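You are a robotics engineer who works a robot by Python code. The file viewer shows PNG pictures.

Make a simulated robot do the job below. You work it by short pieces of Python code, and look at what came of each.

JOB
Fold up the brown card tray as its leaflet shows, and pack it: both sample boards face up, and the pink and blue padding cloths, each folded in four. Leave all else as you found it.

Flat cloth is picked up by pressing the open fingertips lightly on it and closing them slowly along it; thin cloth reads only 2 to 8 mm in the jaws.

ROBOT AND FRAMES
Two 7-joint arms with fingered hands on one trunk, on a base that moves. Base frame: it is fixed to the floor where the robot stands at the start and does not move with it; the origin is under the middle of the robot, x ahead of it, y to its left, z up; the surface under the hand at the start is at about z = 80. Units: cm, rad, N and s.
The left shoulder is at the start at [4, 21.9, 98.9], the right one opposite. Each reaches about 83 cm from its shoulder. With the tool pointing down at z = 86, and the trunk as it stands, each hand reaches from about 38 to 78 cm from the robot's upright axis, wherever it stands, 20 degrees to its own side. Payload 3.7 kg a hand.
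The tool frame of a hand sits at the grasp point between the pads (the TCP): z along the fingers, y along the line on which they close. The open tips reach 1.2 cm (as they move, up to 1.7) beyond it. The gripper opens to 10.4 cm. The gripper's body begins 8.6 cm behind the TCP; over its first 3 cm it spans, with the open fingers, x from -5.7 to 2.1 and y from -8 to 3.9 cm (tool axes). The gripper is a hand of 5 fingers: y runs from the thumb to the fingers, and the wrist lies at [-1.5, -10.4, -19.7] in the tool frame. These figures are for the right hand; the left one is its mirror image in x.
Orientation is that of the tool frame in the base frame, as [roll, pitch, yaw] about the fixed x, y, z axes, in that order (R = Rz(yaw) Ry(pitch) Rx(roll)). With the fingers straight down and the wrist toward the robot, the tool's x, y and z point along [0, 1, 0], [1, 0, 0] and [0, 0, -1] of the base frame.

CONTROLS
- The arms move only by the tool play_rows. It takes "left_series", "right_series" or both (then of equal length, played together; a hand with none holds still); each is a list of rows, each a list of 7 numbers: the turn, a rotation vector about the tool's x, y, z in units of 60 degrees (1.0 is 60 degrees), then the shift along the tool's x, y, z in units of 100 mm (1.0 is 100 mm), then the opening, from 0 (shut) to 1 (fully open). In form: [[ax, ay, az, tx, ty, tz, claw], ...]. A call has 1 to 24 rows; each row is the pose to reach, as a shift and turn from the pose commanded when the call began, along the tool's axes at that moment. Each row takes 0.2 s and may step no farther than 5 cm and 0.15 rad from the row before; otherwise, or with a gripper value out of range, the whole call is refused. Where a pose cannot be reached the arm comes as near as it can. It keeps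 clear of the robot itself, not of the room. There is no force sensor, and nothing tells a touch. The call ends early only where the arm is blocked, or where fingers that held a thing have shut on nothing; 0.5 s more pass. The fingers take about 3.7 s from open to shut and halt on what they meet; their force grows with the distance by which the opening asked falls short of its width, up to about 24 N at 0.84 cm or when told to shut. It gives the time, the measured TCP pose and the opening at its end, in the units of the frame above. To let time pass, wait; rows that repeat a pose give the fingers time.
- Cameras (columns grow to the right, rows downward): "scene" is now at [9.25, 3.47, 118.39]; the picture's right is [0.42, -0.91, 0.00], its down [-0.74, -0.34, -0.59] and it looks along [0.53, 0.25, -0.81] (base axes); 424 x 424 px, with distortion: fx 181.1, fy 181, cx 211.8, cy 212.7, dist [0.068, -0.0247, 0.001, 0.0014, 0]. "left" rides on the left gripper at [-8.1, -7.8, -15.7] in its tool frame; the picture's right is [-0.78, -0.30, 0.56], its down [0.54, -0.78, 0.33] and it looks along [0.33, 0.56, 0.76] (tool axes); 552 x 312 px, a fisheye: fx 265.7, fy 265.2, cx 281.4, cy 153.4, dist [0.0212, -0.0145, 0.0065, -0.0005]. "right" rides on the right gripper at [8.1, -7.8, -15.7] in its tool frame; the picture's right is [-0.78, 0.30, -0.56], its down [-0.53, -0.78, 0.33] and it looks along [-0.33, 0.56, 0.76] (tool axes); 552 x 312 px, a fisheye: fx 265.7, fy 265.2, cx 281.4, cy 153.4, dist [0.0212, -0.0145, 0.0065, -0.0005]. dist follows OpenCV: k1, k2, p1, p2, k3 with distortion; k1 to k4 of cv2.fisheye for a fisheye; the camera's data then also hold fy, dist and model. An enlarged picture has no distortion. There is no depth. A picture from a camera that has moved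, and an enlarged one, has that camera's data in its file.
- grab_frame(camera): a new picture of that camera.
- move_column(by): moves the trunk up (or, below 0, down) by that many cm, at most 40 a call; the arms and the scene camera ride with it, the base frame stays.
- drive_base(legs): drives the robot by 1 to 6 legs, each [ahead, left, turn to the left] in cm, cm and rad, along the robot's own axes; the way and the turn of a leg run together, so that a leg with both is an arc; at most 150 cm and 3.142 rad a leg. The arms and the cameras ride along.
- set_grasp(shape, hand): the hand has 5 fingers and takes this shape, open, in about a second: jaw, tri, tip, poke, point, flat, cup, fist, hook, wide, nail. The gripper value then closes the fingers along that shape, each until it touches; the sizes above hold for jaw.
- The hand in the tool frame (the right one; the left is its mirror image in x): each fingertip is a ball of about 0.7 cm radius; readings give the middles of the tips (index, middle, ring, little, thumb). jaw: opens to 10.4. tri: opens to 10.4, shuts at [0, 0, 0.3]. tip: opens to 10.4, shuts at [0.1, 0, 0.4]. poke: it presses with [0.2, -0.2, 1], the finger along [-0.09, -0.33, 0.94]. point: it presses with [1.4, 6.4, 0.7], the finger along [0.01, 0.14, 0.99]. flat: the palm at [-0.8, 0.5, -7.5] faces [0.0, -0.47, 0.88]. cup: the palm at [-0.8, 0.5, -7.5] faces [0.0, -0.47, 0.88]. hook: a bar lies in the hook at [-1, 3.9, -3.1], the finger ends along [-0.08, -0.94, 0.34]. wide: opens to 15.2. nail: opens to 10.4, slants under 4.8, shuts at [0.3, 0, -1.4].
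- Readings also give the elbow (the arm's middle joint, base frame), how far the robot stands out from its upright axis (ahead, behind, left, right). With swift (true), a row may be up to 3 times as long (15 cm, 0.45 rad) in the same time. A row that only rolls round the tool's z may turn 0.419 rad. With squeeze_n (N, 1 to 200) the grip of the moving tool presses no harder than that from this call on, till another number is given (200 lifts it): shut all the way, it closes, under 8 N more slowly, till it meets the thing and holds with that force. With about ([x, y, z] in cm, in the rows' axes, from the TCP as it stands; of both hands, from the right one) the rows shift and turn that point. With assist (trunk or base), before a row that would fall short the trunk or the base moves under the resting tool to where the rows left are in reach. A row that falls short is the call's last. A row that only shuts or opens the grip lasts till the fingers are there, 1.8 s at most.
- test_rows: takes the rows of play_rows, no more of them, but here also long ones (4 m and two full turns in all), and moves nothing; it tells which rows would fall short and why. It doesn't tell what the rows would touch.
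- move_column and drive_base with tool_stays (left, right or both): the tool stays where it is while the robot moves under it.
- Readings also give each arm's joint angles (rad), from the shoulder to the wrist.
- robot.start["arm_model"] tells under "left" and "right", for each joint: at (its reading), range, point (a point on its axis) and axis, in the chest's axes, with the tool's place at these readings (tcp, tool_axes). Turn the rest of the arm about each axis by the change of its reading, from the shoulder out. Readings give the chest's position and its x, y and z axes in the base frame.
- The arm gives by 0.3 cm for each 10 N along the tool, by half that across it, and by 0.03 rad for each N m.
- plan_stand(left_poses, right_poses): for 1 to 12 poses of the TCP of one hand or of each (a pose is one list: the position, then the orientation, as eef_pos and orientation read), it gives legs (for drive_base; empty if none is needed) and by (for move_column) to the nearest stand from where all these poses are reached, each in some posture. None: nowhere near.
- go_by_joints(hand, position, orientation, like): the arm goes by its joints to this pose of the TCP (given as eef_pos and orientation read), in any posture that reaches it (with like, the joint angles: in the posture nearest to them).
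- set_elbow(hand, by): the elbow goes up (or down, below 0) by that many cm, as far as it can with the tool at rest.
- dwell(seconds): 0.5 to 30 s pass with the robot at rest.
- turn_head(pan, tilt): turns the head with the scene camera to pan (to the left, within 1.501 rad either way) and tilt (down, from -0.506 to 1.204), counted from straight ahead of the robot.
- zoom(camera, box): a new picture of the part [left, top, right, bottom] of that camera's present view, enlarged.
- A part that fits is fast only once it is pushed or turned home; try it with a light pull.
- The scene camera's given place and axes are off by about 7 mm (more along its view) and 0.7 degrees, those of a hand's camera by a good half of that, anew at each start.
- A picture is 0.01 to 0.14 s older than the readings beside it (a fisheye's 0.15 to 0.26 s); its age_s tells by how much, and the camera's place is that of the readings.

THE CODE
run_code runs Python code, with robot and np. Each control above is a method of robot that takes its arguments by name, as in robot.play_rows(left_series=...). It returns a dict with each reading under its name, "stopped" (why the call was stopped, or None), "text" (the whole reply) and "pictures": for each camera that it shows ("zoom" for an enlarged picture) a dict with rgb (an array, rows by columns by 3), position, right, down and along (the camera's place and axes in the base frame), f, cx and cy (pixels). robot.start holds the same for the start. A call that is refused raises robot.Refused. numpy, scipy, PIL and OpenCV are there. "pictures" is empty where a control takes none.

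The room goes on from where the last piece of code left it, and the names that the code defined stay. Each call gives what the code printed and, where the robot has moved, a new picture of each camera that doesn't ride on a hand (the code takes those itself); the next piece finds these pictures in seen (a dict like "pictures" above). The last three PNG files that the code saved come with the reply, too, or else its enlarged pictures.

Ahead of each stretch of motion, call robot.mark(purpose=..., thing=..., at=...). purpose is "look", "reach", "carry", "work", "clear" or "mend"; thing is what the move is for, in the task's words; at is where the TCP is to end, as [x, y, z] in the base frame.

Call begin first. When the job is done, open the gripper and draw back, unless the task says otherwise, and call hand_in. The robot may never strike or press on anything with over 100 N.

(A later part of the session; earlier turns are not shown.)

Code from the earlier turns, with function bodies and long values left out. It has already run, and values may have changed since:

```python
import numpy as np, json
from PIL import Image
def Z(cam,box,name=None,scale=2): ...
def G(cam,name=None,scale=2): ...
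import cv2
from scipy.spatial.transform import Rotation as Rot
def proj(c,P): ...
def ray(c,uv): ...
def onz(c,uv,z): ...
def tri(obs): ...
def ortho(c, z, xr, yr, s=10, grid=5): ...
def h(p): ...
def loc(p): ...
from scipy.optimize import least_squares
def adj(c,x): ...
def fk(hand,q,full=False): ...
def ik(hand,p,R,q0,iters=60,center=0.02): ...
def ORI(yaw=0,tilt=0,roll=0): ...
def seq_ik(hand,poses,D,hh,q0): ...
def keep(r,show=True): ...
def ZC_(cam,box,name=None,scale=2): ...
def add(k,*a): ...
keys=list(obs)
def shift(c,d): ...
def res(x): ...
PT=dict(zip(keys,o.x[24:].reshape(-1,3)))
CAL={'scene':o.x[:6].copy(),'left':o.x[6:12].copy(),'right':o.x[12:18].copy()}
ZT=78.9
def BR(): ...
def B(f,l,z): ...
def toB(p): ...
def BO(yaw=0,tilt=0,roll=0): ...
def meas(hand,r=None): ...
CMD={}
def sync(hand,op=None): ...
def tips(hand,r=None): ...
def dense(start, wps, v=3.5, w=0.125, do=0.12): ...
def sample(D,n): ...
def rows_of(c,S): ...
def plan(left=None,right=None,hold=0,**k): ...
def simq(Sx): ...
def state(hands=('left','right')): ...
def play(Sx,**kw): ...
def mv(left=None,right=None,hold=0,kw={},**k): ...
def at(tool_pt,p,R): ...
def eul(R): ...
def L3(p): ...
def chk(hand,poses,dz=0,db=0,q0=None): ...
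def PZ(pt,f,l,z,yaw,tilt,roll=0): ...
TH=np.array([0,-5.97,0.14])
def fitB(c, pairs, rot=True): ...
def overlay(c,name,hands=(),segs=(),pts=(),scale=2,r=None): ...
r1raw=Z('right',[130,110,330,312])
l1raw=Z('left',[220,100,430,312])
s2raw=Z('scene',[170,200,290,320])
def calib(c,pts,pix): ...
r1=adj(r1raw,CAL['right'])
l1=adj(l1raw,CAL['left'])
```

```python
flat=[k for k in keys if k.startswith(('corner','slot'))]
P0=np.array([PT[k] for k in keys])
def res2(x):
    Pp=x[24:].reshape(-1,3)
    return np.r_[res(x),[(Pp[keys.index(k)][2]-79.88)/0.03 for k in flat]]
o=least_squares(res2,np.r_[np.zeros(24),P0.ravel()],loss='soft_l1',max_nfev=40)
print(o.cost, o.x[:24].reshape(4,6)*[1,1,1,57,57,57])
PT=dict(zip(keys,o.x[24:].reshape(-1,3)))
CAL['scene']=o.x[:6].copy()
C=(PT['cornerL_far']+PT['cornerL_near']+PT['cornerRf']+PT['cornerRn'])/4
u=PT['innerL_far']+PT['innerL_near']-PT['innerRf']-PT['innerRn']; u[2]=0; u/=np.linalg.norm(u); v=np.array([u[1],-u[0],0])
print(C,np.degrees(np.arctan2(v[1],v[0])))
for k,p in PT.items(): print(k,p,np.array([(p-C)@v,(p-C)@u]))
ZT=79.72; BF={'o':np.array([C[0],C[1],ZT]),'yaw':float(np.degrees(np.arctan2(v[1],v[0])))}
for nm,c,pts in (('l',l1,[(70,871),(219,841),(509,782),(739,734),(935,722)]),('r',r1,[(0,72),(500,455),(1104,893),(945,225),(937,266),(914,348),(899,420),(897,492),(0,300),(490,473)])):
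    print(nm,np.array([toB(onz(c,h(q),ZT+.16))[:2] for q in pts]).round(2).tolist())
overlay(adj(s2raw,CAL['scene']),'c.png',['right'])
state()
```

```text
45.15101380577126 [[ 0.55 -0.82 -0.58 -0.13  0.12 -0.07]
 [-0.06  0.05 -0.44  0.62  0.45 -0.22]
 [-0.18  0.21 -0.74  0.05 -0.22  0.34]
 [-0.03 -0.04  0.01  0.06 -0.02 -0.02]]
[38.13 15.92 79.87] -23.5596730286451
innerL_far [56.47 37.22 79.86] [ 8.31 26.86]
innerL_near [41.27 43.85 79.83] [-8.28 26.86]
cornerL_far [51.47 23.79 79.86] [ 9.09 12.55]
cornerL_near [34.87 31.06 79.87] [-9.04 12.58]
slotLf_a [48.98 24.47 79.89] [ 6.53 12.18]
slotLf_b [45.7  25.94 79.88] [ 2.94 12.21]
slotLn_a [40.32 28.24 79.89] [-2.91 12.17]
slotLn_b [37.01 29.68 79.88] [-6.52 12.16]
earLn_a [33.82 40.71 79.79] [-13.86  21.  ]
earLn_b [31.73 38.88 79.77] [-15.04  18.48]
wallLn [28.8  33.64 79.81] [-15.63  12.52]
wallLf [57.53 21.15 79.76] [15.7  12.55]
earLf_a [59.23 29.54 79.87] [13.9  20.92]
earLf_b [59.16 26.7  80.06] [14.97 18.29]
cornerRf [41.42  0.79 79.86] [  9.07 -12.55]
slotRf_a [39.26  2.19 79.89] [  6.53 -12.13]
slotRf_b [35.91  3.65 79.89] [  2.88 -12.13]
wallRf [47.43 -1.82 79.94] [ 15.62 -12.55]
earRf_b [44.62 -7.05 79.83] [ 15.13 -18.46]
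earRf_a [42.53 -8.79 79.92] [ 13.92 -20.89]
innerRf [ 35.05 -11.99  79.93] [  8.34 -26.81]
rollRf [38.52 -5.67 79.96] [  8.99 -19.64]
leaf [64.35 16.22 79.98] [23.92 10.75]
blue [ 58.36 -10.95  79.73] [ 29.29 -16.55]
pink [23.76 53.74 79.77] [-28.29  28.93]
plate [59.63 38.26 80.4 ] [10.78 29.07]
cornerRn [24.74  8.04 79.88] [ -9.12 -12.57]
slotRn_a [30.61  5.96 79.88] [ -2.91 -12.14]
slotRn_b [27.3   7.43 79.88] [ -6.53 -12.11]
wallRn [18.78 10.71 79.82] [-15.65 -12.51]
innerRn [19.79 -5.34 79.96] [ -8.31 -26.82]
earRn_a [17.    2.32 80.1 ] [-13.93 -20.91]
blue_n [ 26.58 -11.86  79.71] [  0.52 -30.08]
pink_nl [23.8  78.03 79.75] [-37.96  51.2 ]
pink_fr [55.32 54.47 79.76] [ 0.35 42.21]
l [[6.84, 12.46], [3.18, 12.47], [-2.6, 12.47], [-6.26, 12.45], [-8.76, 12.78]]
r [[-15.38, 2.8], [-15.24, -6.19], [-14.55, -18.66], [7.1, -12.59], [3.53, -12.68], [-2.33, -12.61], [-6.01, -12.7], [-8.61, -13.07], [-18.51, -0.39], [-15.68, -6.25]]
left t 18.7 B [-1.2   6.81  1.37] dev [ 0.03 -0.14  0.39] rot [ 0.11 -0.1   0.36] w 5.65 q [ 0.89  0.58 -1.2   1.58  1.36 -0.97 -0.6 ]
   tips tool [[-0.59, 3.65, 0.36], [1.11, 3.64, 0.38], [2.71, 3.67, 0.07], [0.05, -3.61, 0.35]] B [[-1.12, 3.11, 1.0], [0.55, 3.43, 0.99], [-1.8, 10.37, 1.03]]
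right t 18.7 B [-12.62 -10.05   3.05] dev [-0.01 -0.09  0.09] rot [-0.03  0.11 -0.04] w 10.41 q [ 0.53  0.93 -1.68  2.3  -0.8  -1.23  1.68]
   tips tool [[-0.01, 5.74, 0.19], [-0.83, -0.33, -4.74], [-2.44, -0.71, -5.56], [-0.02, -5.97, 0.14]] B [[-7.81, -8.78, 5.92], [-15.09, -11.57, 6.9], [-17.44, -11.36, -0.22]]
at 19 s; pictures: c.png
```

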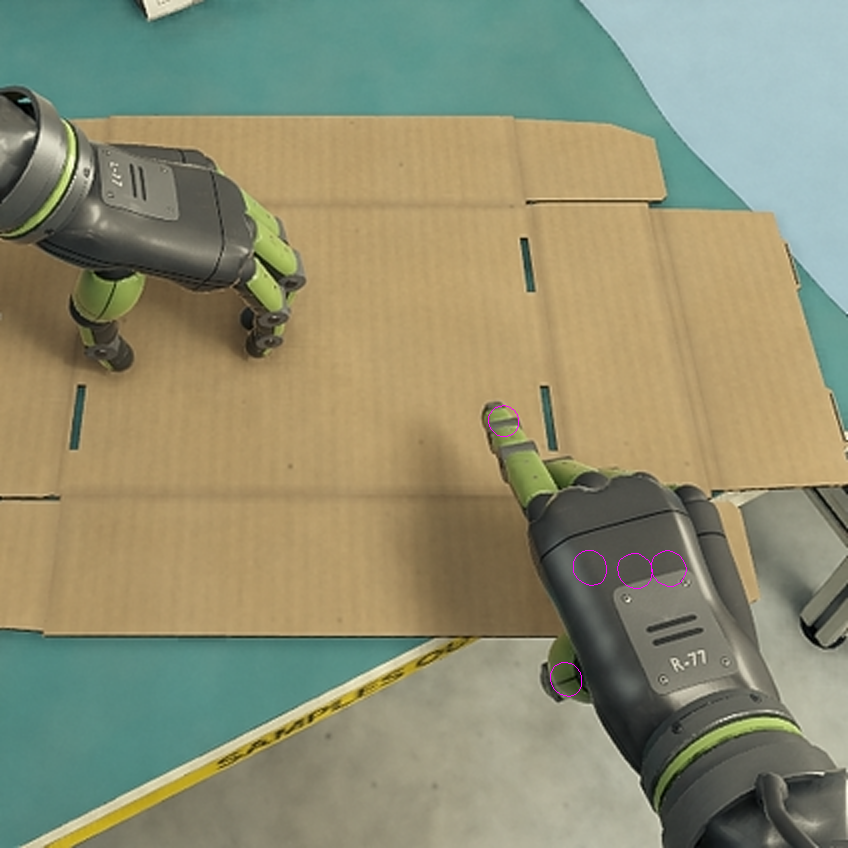

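```python
def arc(hf,sgn,th,r,n=0.8,hz=0.1):
    t=np.radians(th); return hf+sgn*(r*np.cos(t)+n*np.sin(t)), hz+r*np.sin(t)-n*np.cos(t)
w=[(*PZ(TH,-16.6,-12.1,-1.0,15,33),1.,1.5),(*PZ(TH,-15.0,-12.1,-0.9,15,35),1.,1.0),(*PZ(TH,-14.85,-12.1,0.2,15,35),1.,1.0)]
for th in range(20,116,19):
    f,z=arc(-8.45,-1,th,5.7); w.append((*PZ(TH,f,-11.9,z,15,np.interp(th,[20,60,115],[34,24,15])),1.,1.3))
robot.mark(purpose='work',thing='fold up the near long wall',at=L3(w[-1][0]))
Sx=plan(right=w); simq(Sx)
play(Sx); state()
ZC_('scene',[150,190,300,340],'a.png'); ZC_('right',[60,0,400,200],'b.png');
```

```text
right 12 min margin 0.15 at 6 [ 0.75  0.84 -1.25  2.16  0.16 -1.12  1.14]
left t 21.7 B [-1.23  6.77  1.35] dev [ 0.01 -0.18  0.37] rot [ 0.11 -0.1   0.25] w 5.37 q [ 0.89  0.58 -1.2   1.59  1.36 -0.97 -0.59]
   tips tool [[-0.58, 3.4, 0.43], [1.1, 3.45, 0.42], [2.71, 3.67, 0.07], [-0.04, -3.38, 0.24]] B [[-1.19, 3.33, 0.91], [0.47, 3.58, 0.93], [-1.87, 10.09, 1.12]]
right t 21.7 B [ -1.2  -10.53   7.4 ] dev [ 0.03 -0.11  0.12] rot [ 0.29  0.03 -0.08] w 10.21 q [ 0.99  0.88 -1.52  2.17  0.16 -1.09  1.33]
   tips tool [[-0.01, 5.74, 0.19], [-0.83, -0.33, -4.74], [-2.44, -0.71, -5.56], [-0.01, -5.85, 0.17]] B [[4.21, -9.1, 8.71], [-2.48, -11.75, 11.89], [-6.61, -11.97, 5.72]]
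at 22 s; pictures: scene, a.png, b.png
```

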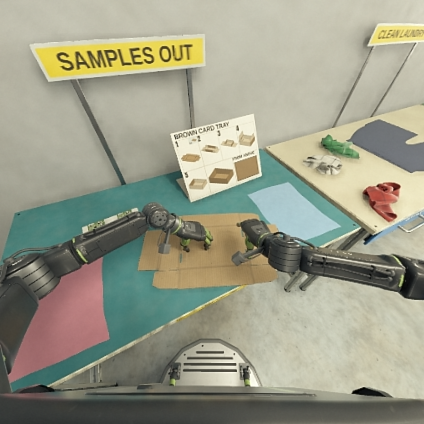

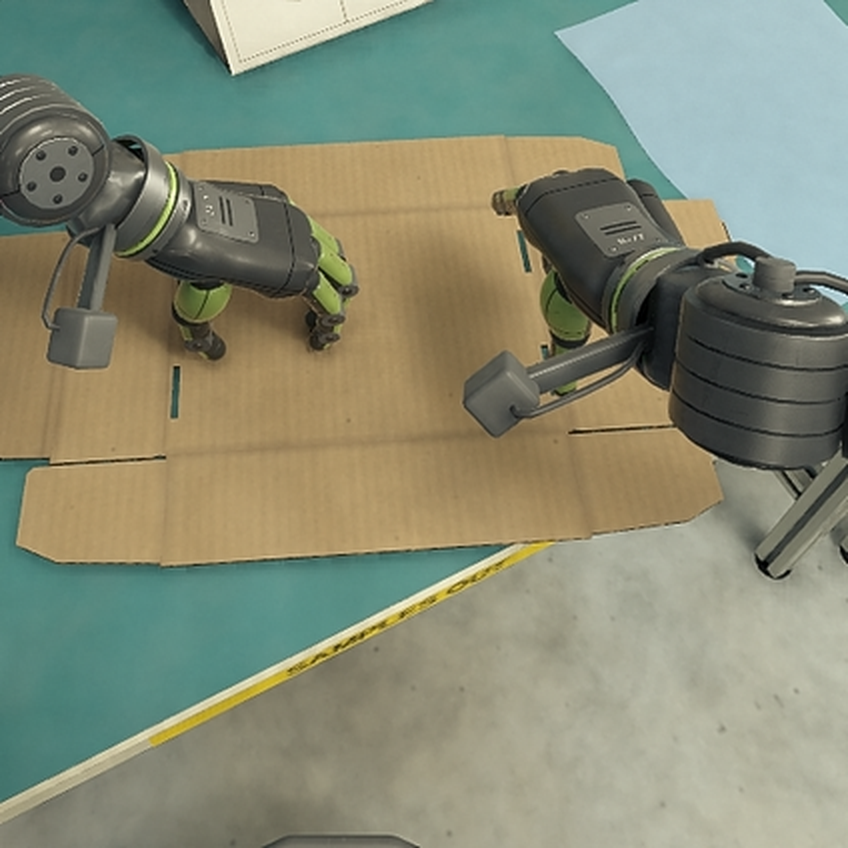

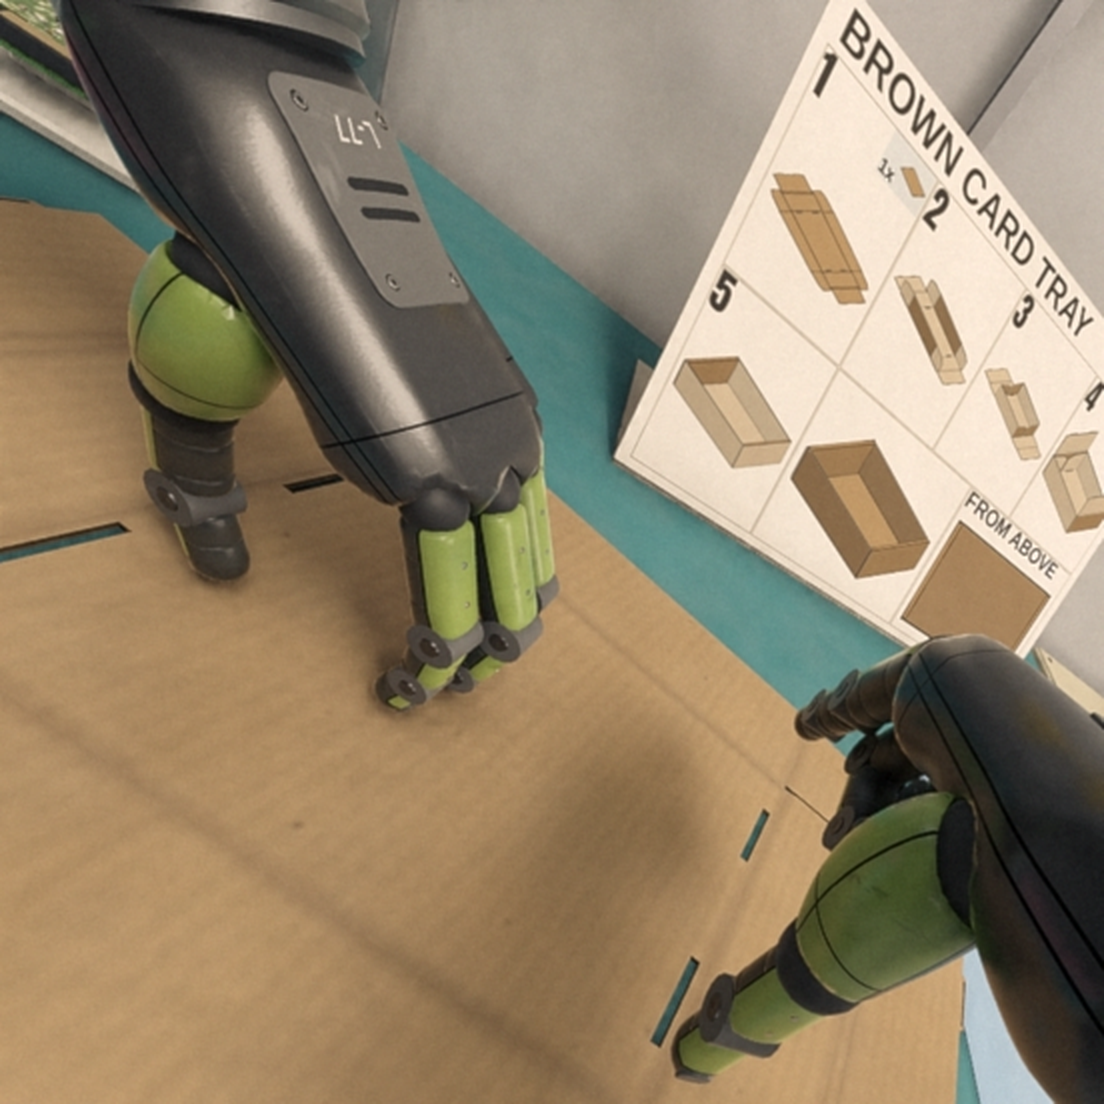

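```python
s3=ZC_('scene',[130,190,300,340],'a.png')
l3=ZC_('left',[220,20,552,312],'b.png')
r3=ZC_('right',[0,60,330,312],'c.png')
```

```text
at 22 s; pictures: a.png, b.png, c.png
```

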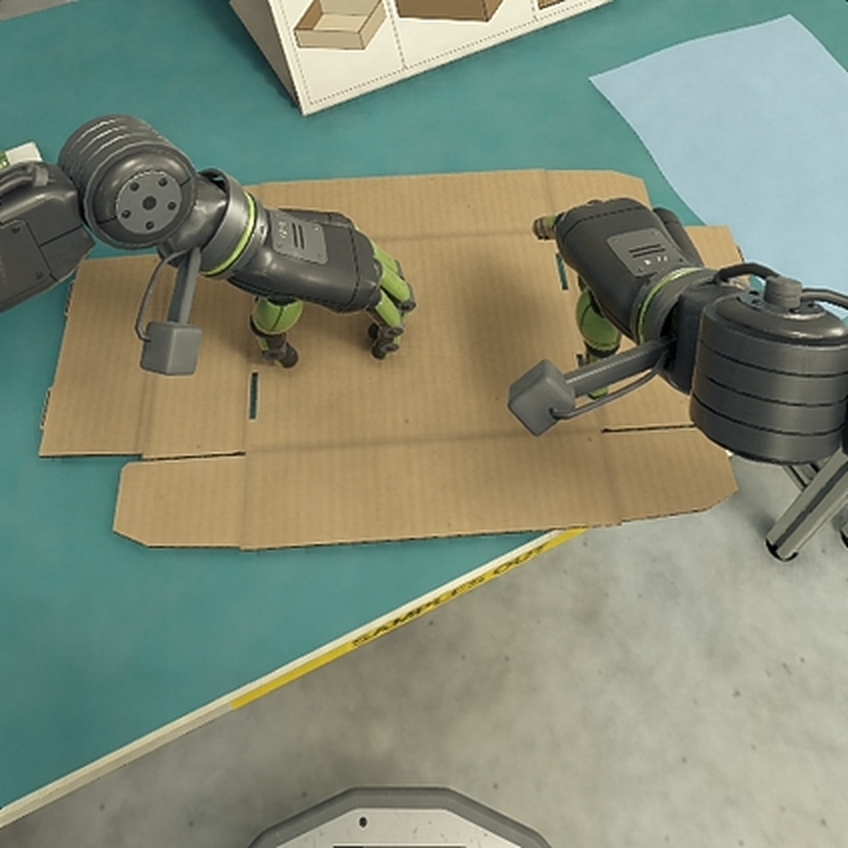

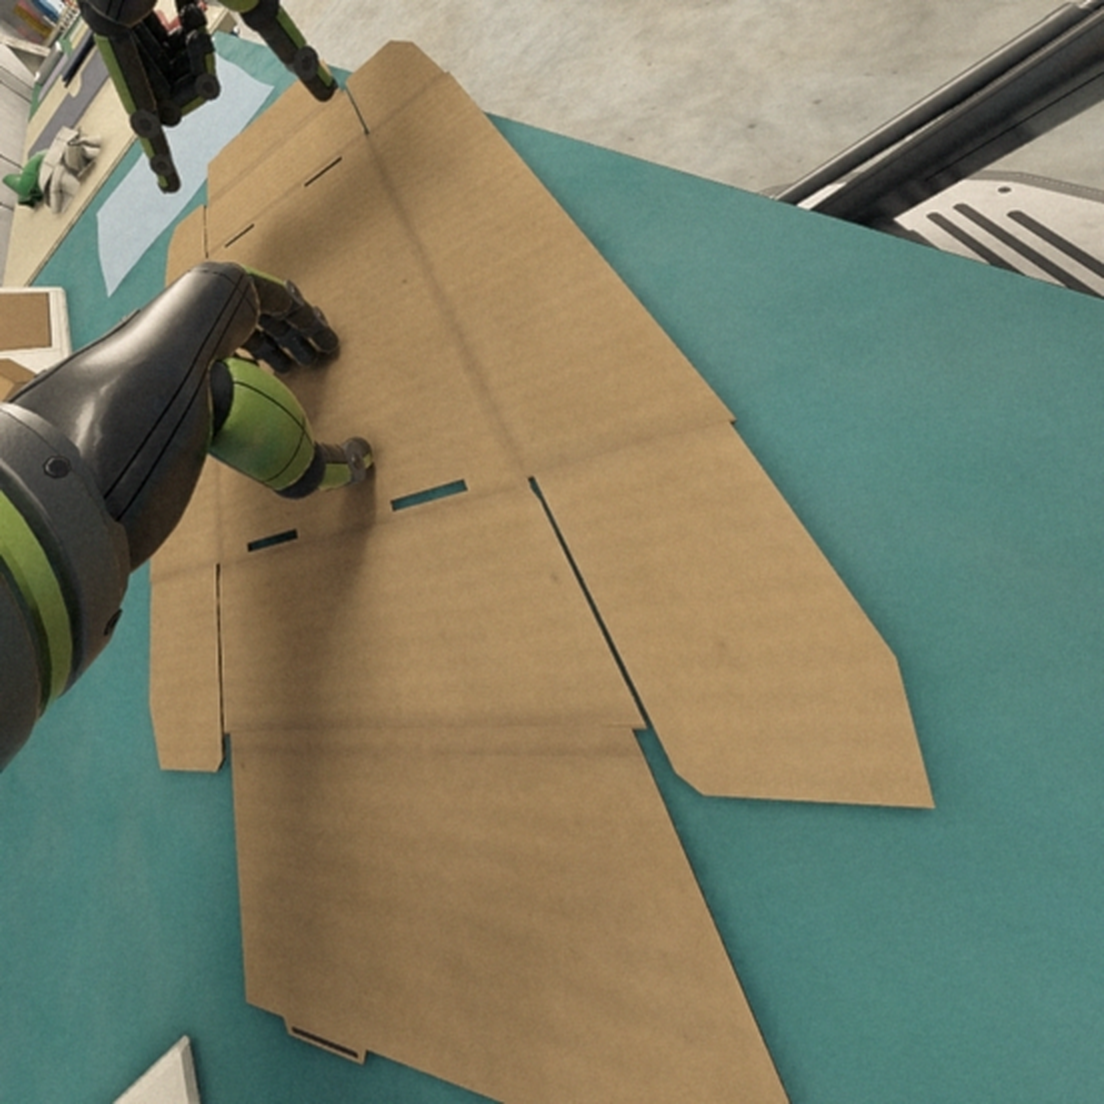

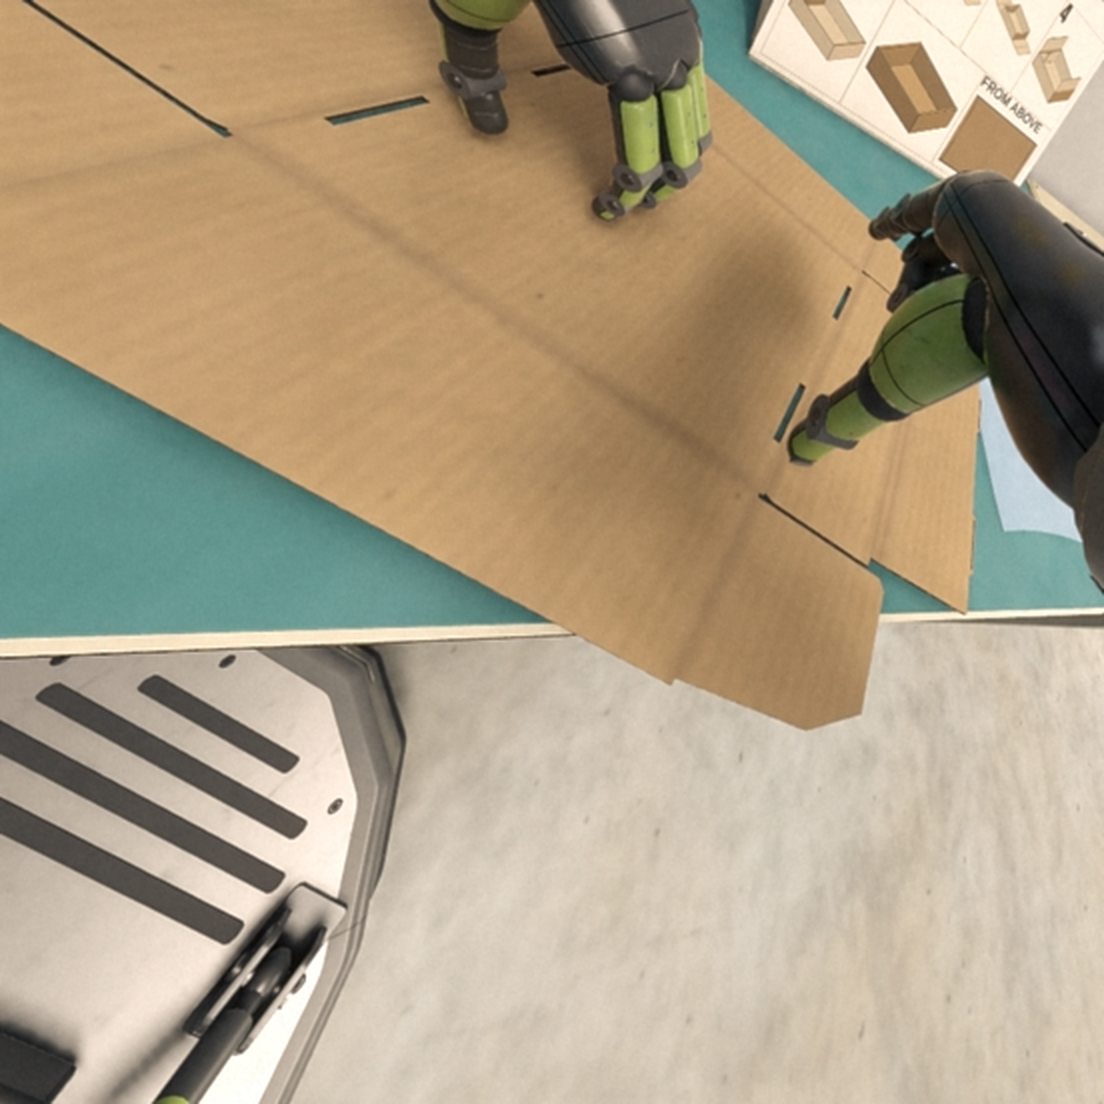

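```python
def refit(c,pairs):
    x=fitB(c,pairs); return x
Zc=0.16
def fit2(c,pairs):
    def rs(x):
        Rz=Rot.from_euler('z',x[2]).as_matrix()
        return np.concatenate([proj(c,B(*(Rz@np.array(m,float)+[x[0],x[1],0])))[0]-h(q) for m,q in pairs])
    o=least_squares(rs,np.zeros(3)); print('fit',o.x[:2],'deg',round(np.degrees(o.x[2]),2),'rms',round(np.sqrt(2*o.cost/len(pairs)),2)); return o.x
fit2(s3,[((-9.07,12.55,Zc),(246,453)),((-9.07,-12.55,Zc),(602,431)),((-15.65,12.52,Zc),(241,549)),((-8.3,26.83,Zc),(39,454)),((8.3,26.83,Zc),(79,259)),((15.65,-12.52,Zc),(545,169)),((8.3,-26.83,Zc),(730,226))])
p,_=meas('left')
robot.mark(purpose='mend',thing='draw the blank farther over the table edge',at=L3(p+BR()@[-4,0,0]))
r=keep(robot.drive_base(legs=[[-4.0,0,0]]))
print(r['robot x, y, heading'])
dl=np.array(r['left_eef_pos'])-p; print(dl)
CMD['left'][0]=CMD['left'][0]+[dl[0],dl[1],0]; sync('right'); state()
s3=ZC_('scene',[130,190,300,340],'a.png')
```

```text
fit [0.94 0.3 ] deg 3.7 rms 0.65
[-8.17, 37.9, -0.412]
[-3.74  1.6   0.02]
left t 23.2 B [-5.29  6.75  1.37] dev [ 0.01 -0.18  0.39] rot [ 0.22 -0.08  0.36] w 5.77 q [ 0.89  0.58 -1.2   1.59  1.36 -0.97 -0.59]
   tips tool [[-0.61, 3.61, 0.39], [1.16, 3.58, 0.42], [2.71, 3.67, 0.07], [0.05, -3.53, 0.3]] B [[-5.24, 3.09, 0.97], [-3.51, 3.44, 0.94], [-5.88, 10.23, 1.08]]
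right t 23.2 B [ -5.3  -10.55   7.4 ] dev [0. 0. 0.] rot [0. 0. 0.] w 10.21 q [ 0.99  0.88 -1.52  2.17  0.15 -1.09  1.34]
   tips tool [[-0.01, 5.74, 0.19], [-0.83, -0.33, -4.74], [-2.44, -0.71, -5.56], [-0.01, -5.85, 0.17]] B [[0.11, -9.12, 8.71], [-6.58, -11.77, 11.89], [-10.72, -11.99, 5.72]]
at 23 s; pictures: scene, a.png
```

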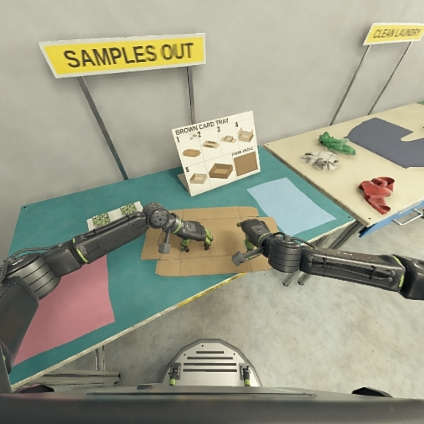

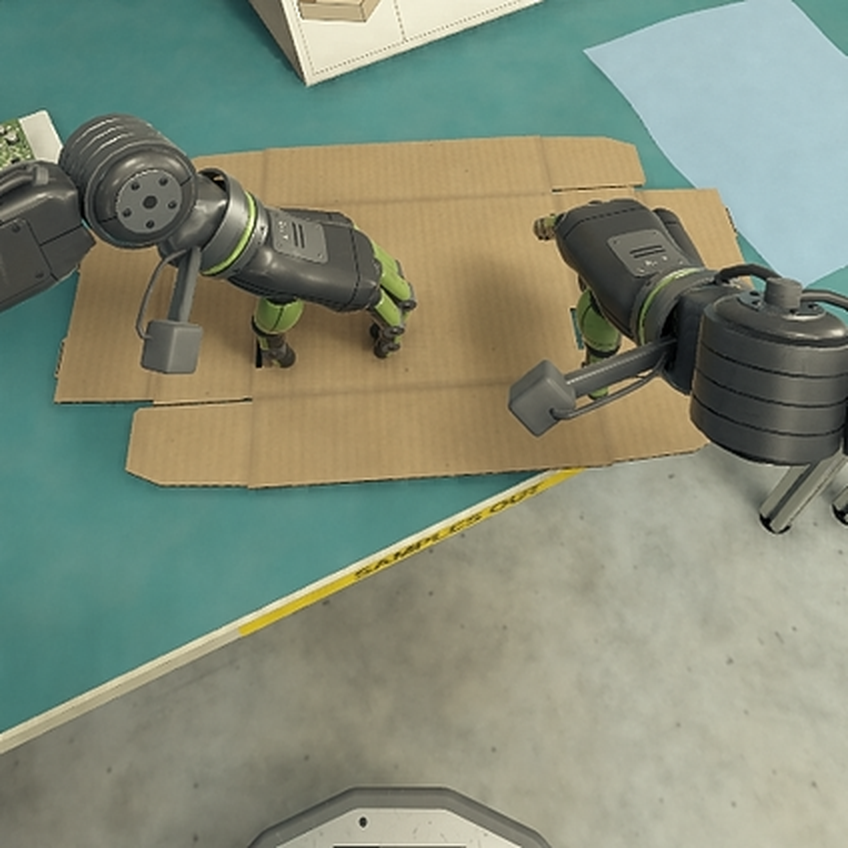

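```python
def shiftB(x):
    BF['o']=B(x[0],x[1],0); BF['yaw']+=float(np.degrees(x[2]))
x=fit2(s3,[((-9.07,12.55,Zc),(253,399)),((9.07,-12.55,Zc),(551,190)),((-15.65,12.52,Zc),(249,488)),((-8.3,26.83,Zc),(55,402)),((15.65,-12.52,Zc),(540,137)),((8.3,-26.83,Zc),(719,189)),((-15.65,-12.52,Zc),(610,465))])
shiftB(x); print(BF); state(['left'])
robot.mark(purpose='mend',thing='draw the blank farther over the table edge',at=L3(B(-4.5,4,1.0)))
RL=BO(-85,0)
Sx=plan(left=[(CMD['left'][0]+[0,0,1.6],None,0.6,1.2),(B(-1.2,4.2,2.6),RL,1.0,2),(B(-1.2,4.2,2.2),RL,1.0,0.3),(B(-1.2,4.2,1.0),RL,1.0,0.6)],
   right=[(*PZ(TH,-19.5,-11.2,5.5,15,25),0.45)],hold=1,do=0.06); simq(Sx)
play(Sx); state()
l3=ZC_('left',[220,0,400,180],'b.png')
```

```text
fit [0.93 0.3 ] deg 3.78 rms 0.78
{'o': array([39.1 , 15.83, 79.72]), 'yaw': -19.78283070601063}
left t 23.2 B [-5.79  6.84  1.37] dev [-0.01 -0.18  0.39] rot [ 0.22 -0.09  0.36] w 5.77 q [ 0.89  0.58 -1.2   1.59  1.36 -0.97 -0.59]
   tips tool [[-0.61, 3.61, 0.39], [1.16, 3.58, 0.42], [2.71, 3.67, 0.07], [0.05, -3.53, 0.3]] B [[-5.98, 3.18, 0.97], [-4.22, 3.42, 0.94], [-6.14, 10.35, 1.08]]
left 13 min margin 0.78 at 12 [ 0.93  0.41 -1.15  1.31  1.41 -1.03 -0.77]
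right 13 min margin 0.08 at 12 [ 0.55  0.98 -1.33  2.4  -0.29 -1.09  1.33]
left t 26.5 B [-1.11  4.04  1.33] dev [ 0.09 -0.16  0.33] rot [0.18 0.25 0.57] w 10.27 q [ 0.95  0.42 -1.18  1.32  1.42 -1.02 -0.73]
   tips tool [[-0.58, 5.36, 0.44], [1.05, 5.95, 0.41], [2.83, 6.08, 0.01], [-0.06, -5.99, 0.06]] B [[-1.17, -1.35, 0.87], [0.51, -1.78, 0.89], [-1.75, 9.99, 1.29]]
right t 26.5 B [-14.32  -9.8    8.15] dev [0.01 0.01 0.  ] rot [ 0.18 -0.03 -0.02] w 4.47 q [ 0.78  1.   -1.59  2.41 -0.32 -1.13  1.48]
   tips tool [[0.11, 3.03, -1.39], [-0.86, -0.38, -4.74], [-2.47, -0.67, -5.56], [0.13, -3.11, -1.42]] B [[-12.26, -9.14, 10.69], [-16.37, -11.25, 12.28], [-17.66, -10.56, 8.12]]
at 26 s; pictures: scene, b.png
```

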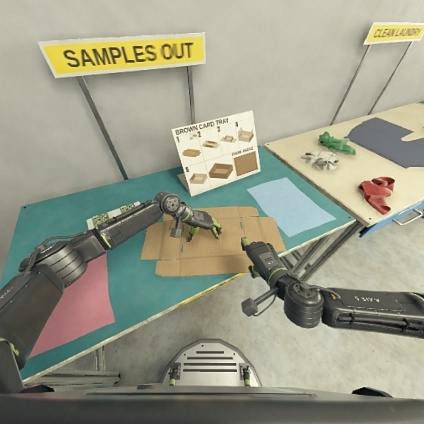

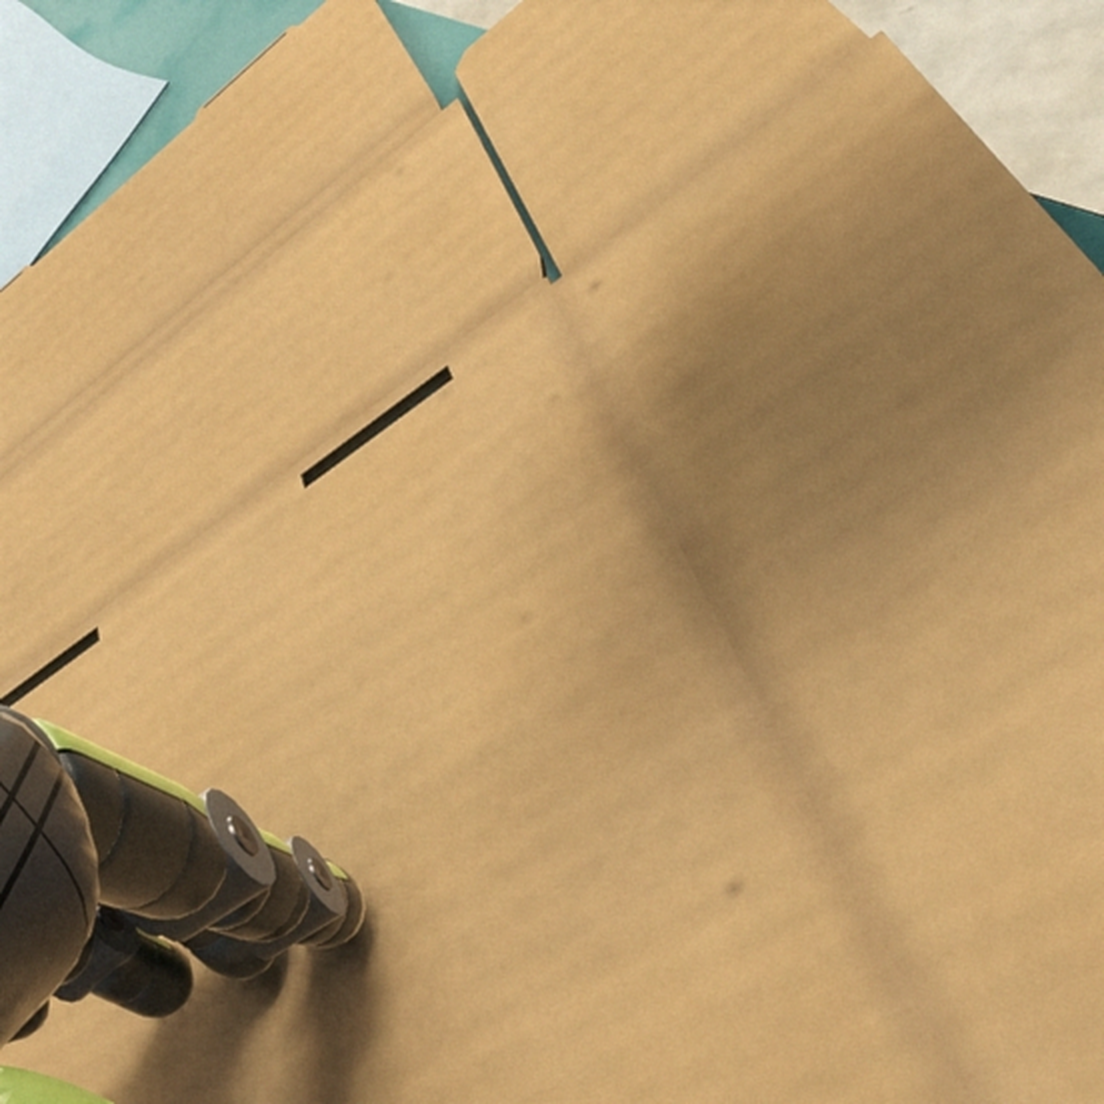

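```python
RL=BO(-85,1.8)
mv(left=[(B(-4.7,4.0,0.85),RL,1.0,0.9)],hold=1)
s3=ZC_('scene',[130,190,300,340],'a.png')
```

```text
left t 28.0 B [-4.66  3.85  1.22] dev [ 0.04 -0.15  0.37] rot [0.5  0.05 0.46] w 9.77 q [ 0.89  0.49 -1.19  1.5   1.36 -0.98 -0.63]
   tips tool [[-0.58, 5.36, 0.44], [1.05, 5.95, 0.41], [2.83, 6.08, 0.01], [-0.06, -5.99, 0.06]] B [[-4.73, -1.55, 0.9], [-3.05, -1.98, 0.94], [-5.29, 9.81, 1.02]]
at 29 s; pictures: scene, a.png
```

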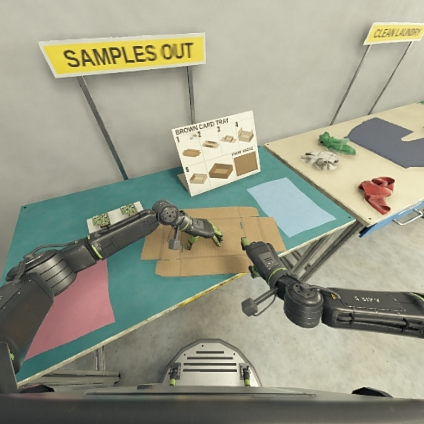

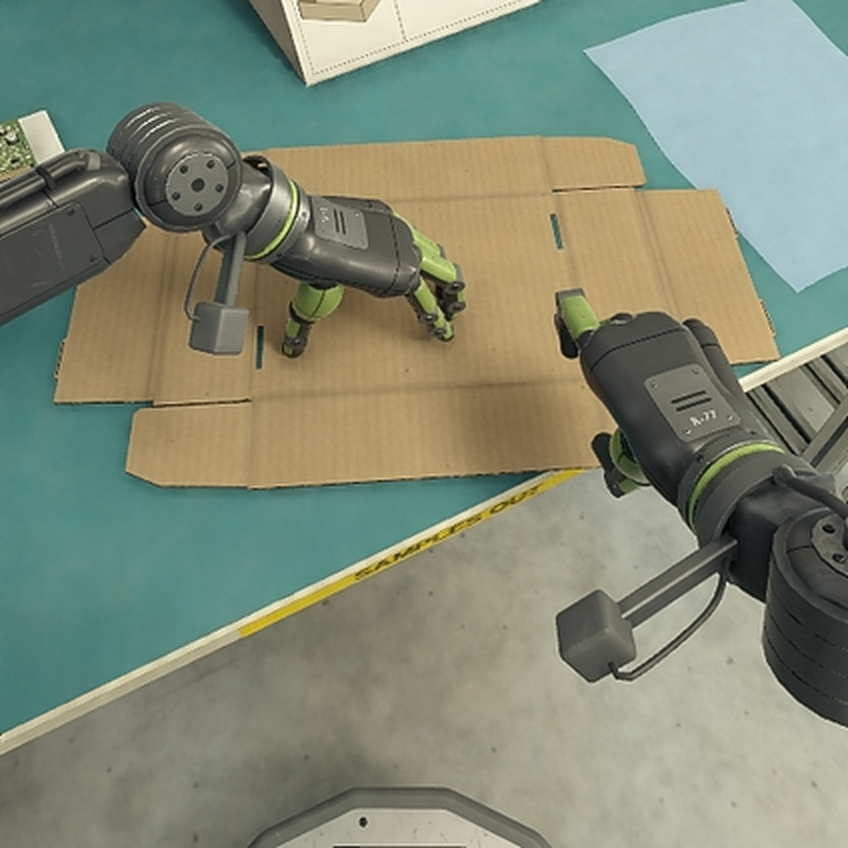

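```python
r3=ZC_('right',[100,100,340,312],'a.png')
l3=ZC_('left',[300,0,460,110],'b.png')
```

```text
at 32 s; pictures: a.png, b.png
```

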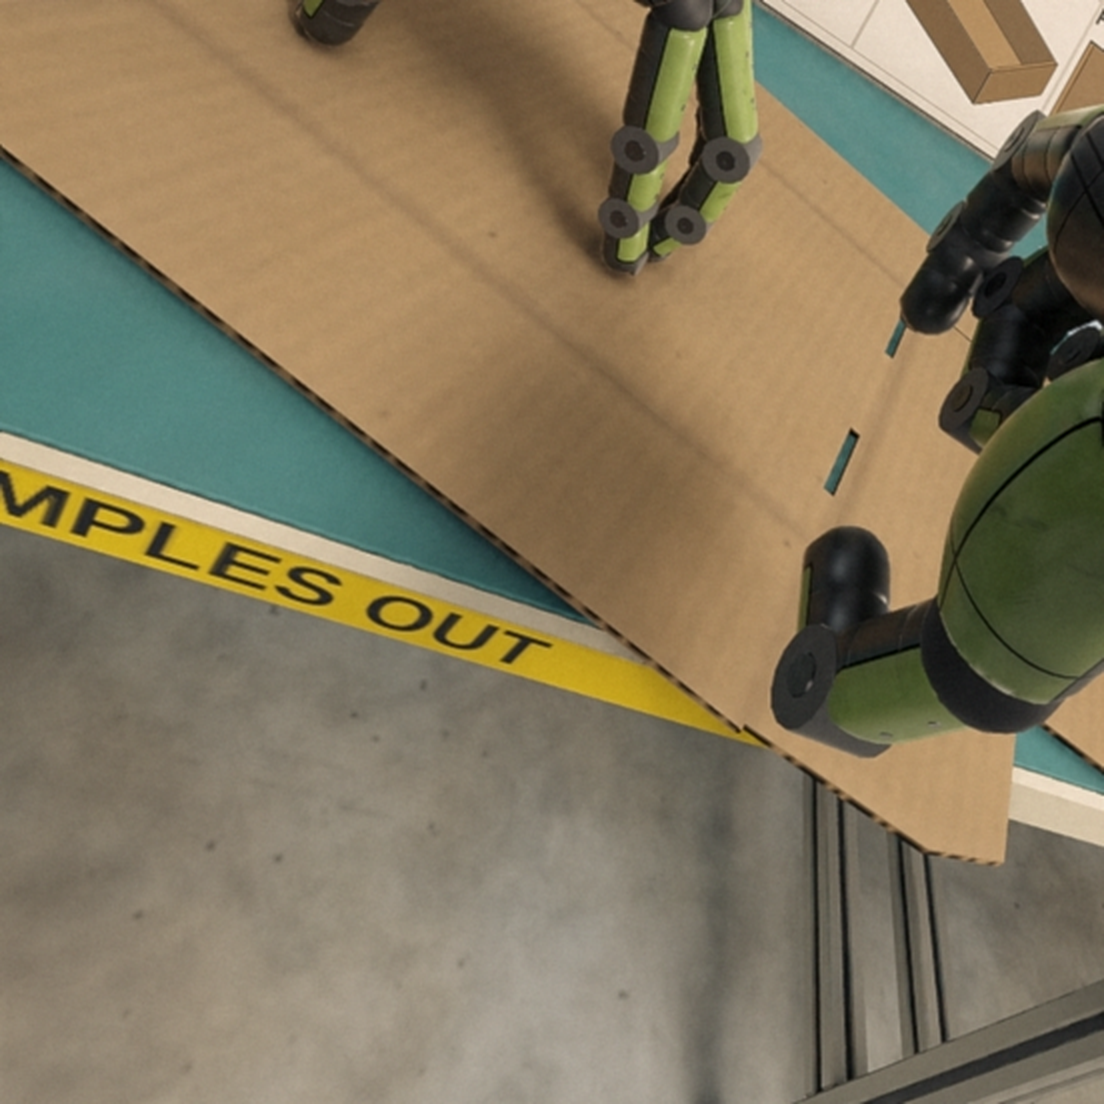

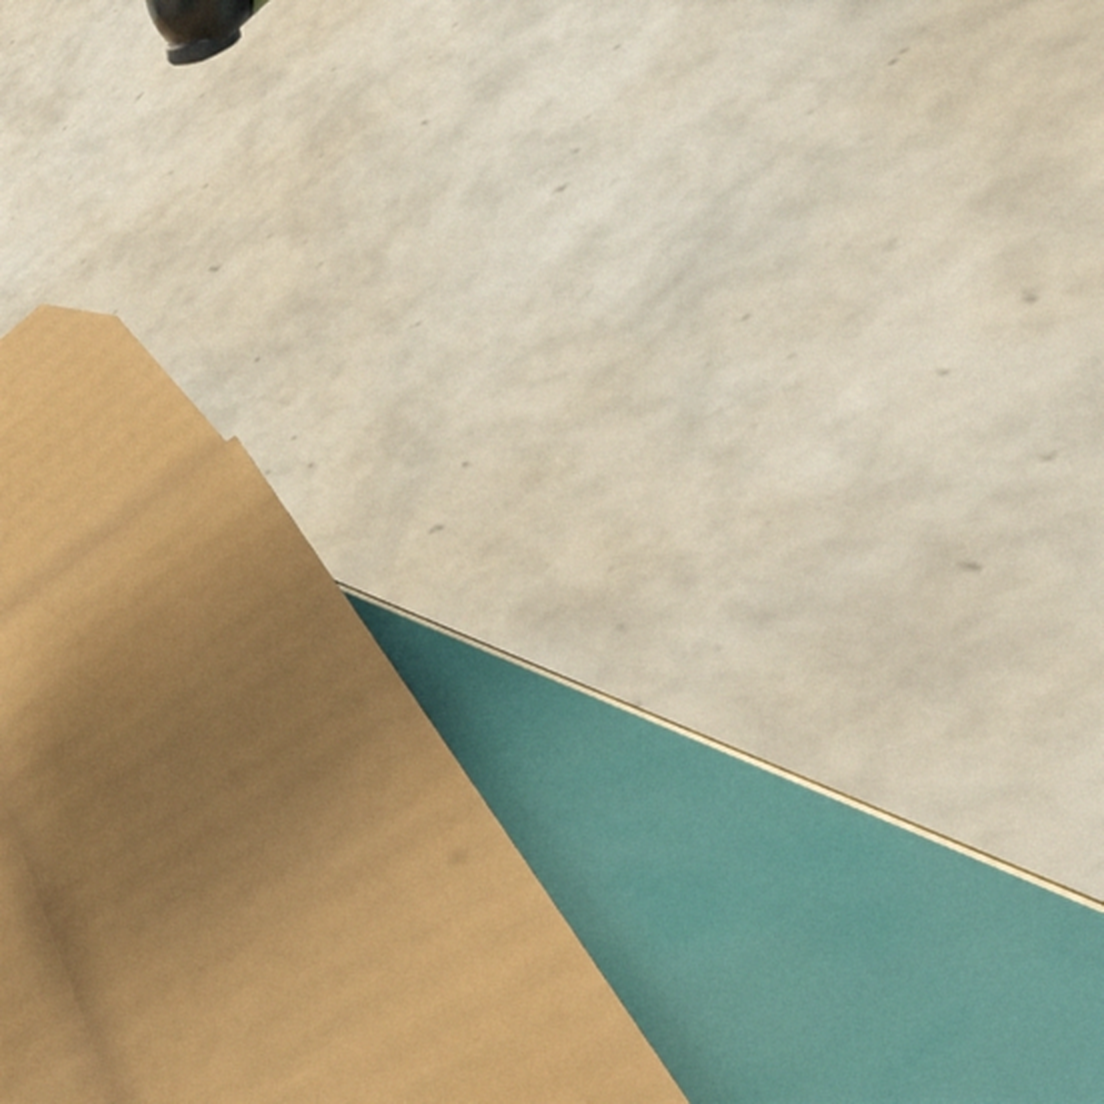

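```python
def ontool(c,hand,q,x):
    p,R=meas(hand); d=R.T@ray(c,h(q)); o=R.T@(c['position']-p); return o+d*(x-o[0])/d[0]
print('IP',ontool(r3,'right',(803,677),1.05),'tip',ontool(r3,'right',(846,570),0.13),'MCP',ontool(r3,'right',(985,665),0.13))
print('idx tip',ontool(r3,'right',(935,300),0.1),'dip',ontool(r3,'right',(945,228),.9),'pip',ontool(r3,'right',(1018,145),1.0))
print('card',np.array([toB(onz(r3,h(q),ZT+.16))[:2] for q in [(0,145),(400,460),(742,727),(930,850),(1003,861),(853,431),(829,491)]]).round(2).tolist())
print('mat edge',np.array([toB(onz(r3,h(q),ZT))[:2] for q in [(0,431),(590,623),(1014,767),(1104,797)]]).round(2).tolist())
print('yellow top',np.array([toB(onz(r3,h(q),ZT-.4))[:2] for q in [(0,458),(640,664)]]).round(2).tolist())
print('left: edge',np.array([toB(onz(l3,h(q),ZT-.2))[:2] for q in [(333,578),(1104,901)]]).round(2).tolist(),'card',np.array([toB(onz(l3,h(q),ZT+.16))[:2] for q in [(235,435),(116,317),(45,305),(333,578)]]).round(2).tolist())
```

```text
IP [ 1.05 -5.34 -2.92] tip [ 0.13 -3.09 -1.49] MCP [ 0.13 -4.84 -5.91]
idx tip [ 0.1   3.07 -1.48] dip [ 0.9   4.11 -2.37] pip [ 1.    5.26 -4.41]
card [[-15.49, 8.12], [-15.41, -2.66], [-15.27, -12.99], [-14.64, -19.08], [-13.45, -21.49], [-2.73, -12.47], [-6.22, -12.56]]
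mat edge [[-19.98, 2.44], [-15.52, -8.47], [-10.33, -21.66], [-8.82, -25.45]]
yellow top [[-20.14, 2.15], [-15.24, -10.12]]
left: edge [[-15.32, -7.44], [-19.86, 3.86]] card [[-15.26, -11.74], [-14.63, -17.43], [-13.55, -19.66], [-15.28, -7.05]]
at 32 s; pictures: none, as the robot has not moved
```

```python
TN=np.array([0.13,-3.11,-1.43]); IN=np.array([0.11,3.03,-1.39])
w=[(*PZ(TN,-17.3,-14.2,2.0,20,26),.45,2.5),(*PZ(TN,-17.0,-14.4,-0.85,20,27),.45,1.2),(*PZ(TN,-14.45,-14.0,-0.85,20,27),.45,0.8)]
robot.mark(purpose='reach',thing='under the near long wall',at=L3(w[-1][0]))
Sx=plan(right=w,left=[(B(-4.3,4.0,2.0),None,1.,1.2),(B(-1.2,4.5,2.0),None,1.,1.5),(B(-1.0,4.5,0.9),None,1.,0.5)],hold=1); simq(Sx)
play(Sx); state()
r3=ZC_('right',[190,120,350,290],'a.png')
```

```text
left 10 min margin 0.80 at 9 [ 0.9   0.43 -1.12  1.31  1.43 -1.02 -0.81]
right 10 min margin 0.14 at 0 [ 0.46  1.   -1.34  2.05 -0.57 -0.67  1.55]
left t 34.3 B [-1.    4.29  1.26] dev [-0.   -0.21  0.36] rot [0.09 0.12 0.46] w 9.6 q [ 0.93  0.43 -1.15  1.32  1.44 -1.   -0.78]
   tips tool [[-0.54, 5.48, 0.37], [1.05, 5.95, 0.41], [2.83, 6.08, 0.01], [-0.06, -5.87, 0.03]] B [[-1.02, -1.23, 1.05], [0.61, -1.54, 1.02], [-1.62, 10.12, 1.06]]
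right t 34.3 B [-11.33 -12.99  -0.7 ] dev [-0.14 -0.04  0.01] rot [-0.11  0.3   0.2 ] w 4.84 q [ 0.66  1.01 -1.58  2.05 -0.61 -0.73  1.7 ]
   tips tool [[0.1, 3.1, -1.39], [-0.86, -0.38, -4.74], [-2.47, -0.67, -5.56], [0.07, -3.18, -1.45]] B [[-9.35, -12.15, 1.93], [-13.35, -14.65, 3.36], [-14.64, -14.13, -0.83]]
at 35 s; pictures: scene, a.png
```

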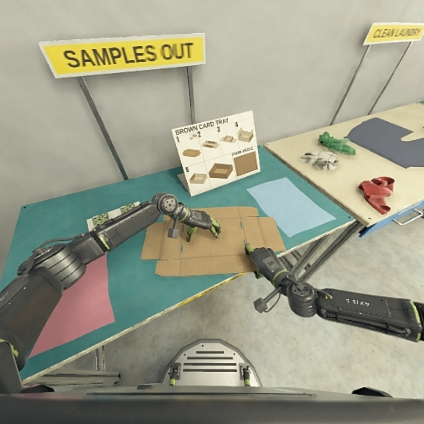

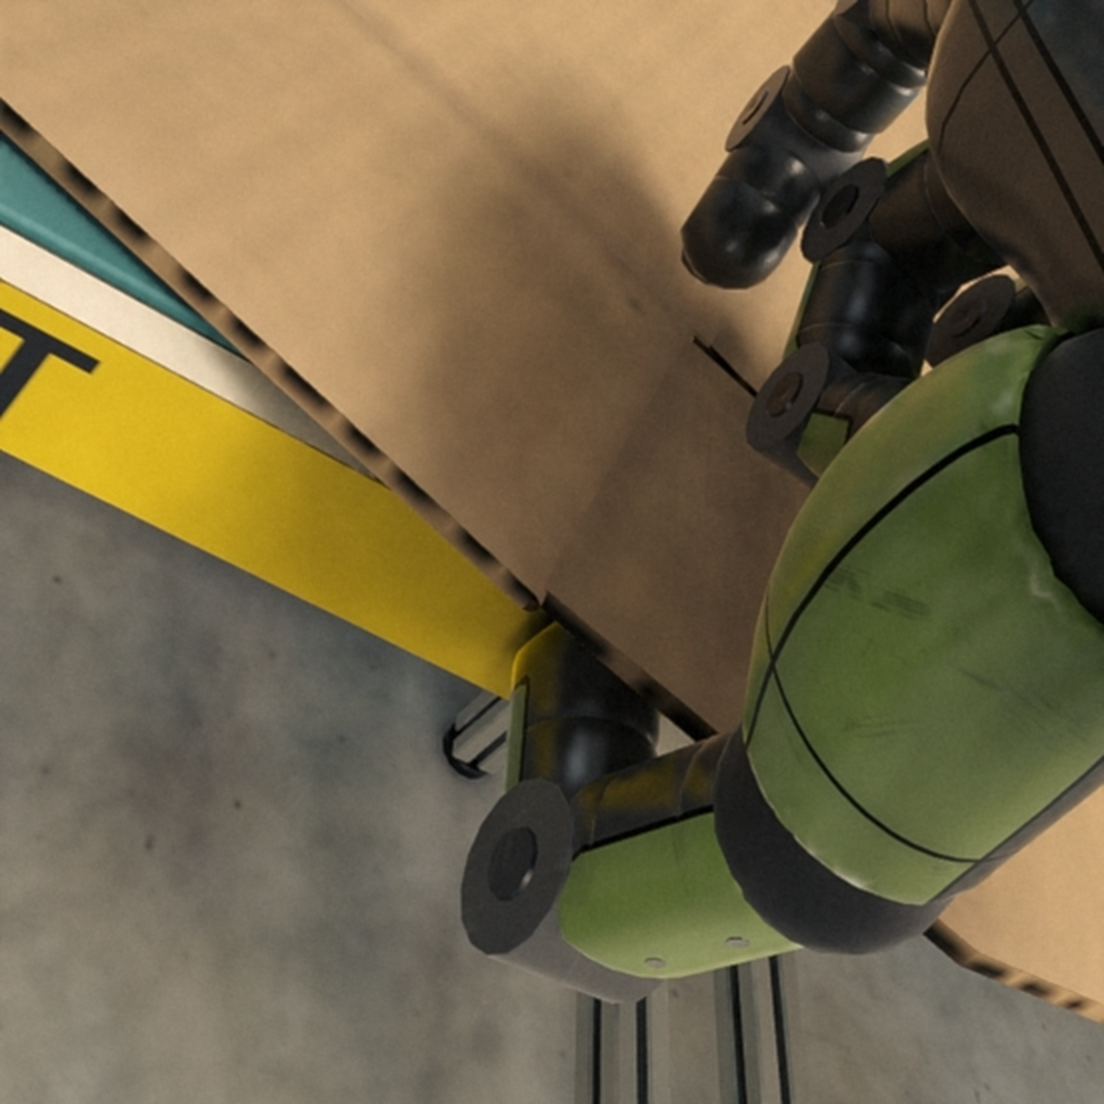

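```python
w=[(*PZ(TN,-14.6,-14.0,0.3,20,27),.45,0.6),(*PZ(TN,-14.1,-13.3,0.95,20,26),.45,0.7),(*PZ(TN,-13.6,-12.2,1.45,20,25),.45,0.8)]
for th in (35,48):
    f,z=arc(-8.7,-1,th,5.1); w.append((*PZ(TN,f,-11.5,z,20,22),.45,1.0))
robot.mark(purpose='work',thing='fold up the near long wall',at=L3(w[-1][0]))
mv(right=w)
r3=ZC_('right',[60,0,400,300],'a.png'); s3=ZC_('scene',[130,190,300,340],'b.png')
```

```text
right t 37.3 B [ -9.49 -10.43   2.79] dev [-0.04  0.02 -0.4 ] rot [0.15 0.08 0.14] w 4.18 q [ 0.86  0.96 -1.63  2.13 -0.25 -0.83  1.49]
   tips tool [[0.1, 3.1, -1.39], [-0.86, -0.38, -4.74], [-2.47, -0.67, -5.56], [0.38, -2.39, -1.68]] B [[-7.31, -9.54, 5.24], [-11.19, -11.99, 7.04], [-12.29, -11.06, 3.45]]
at 39 s; pictures: scene, a.png, b.png
```

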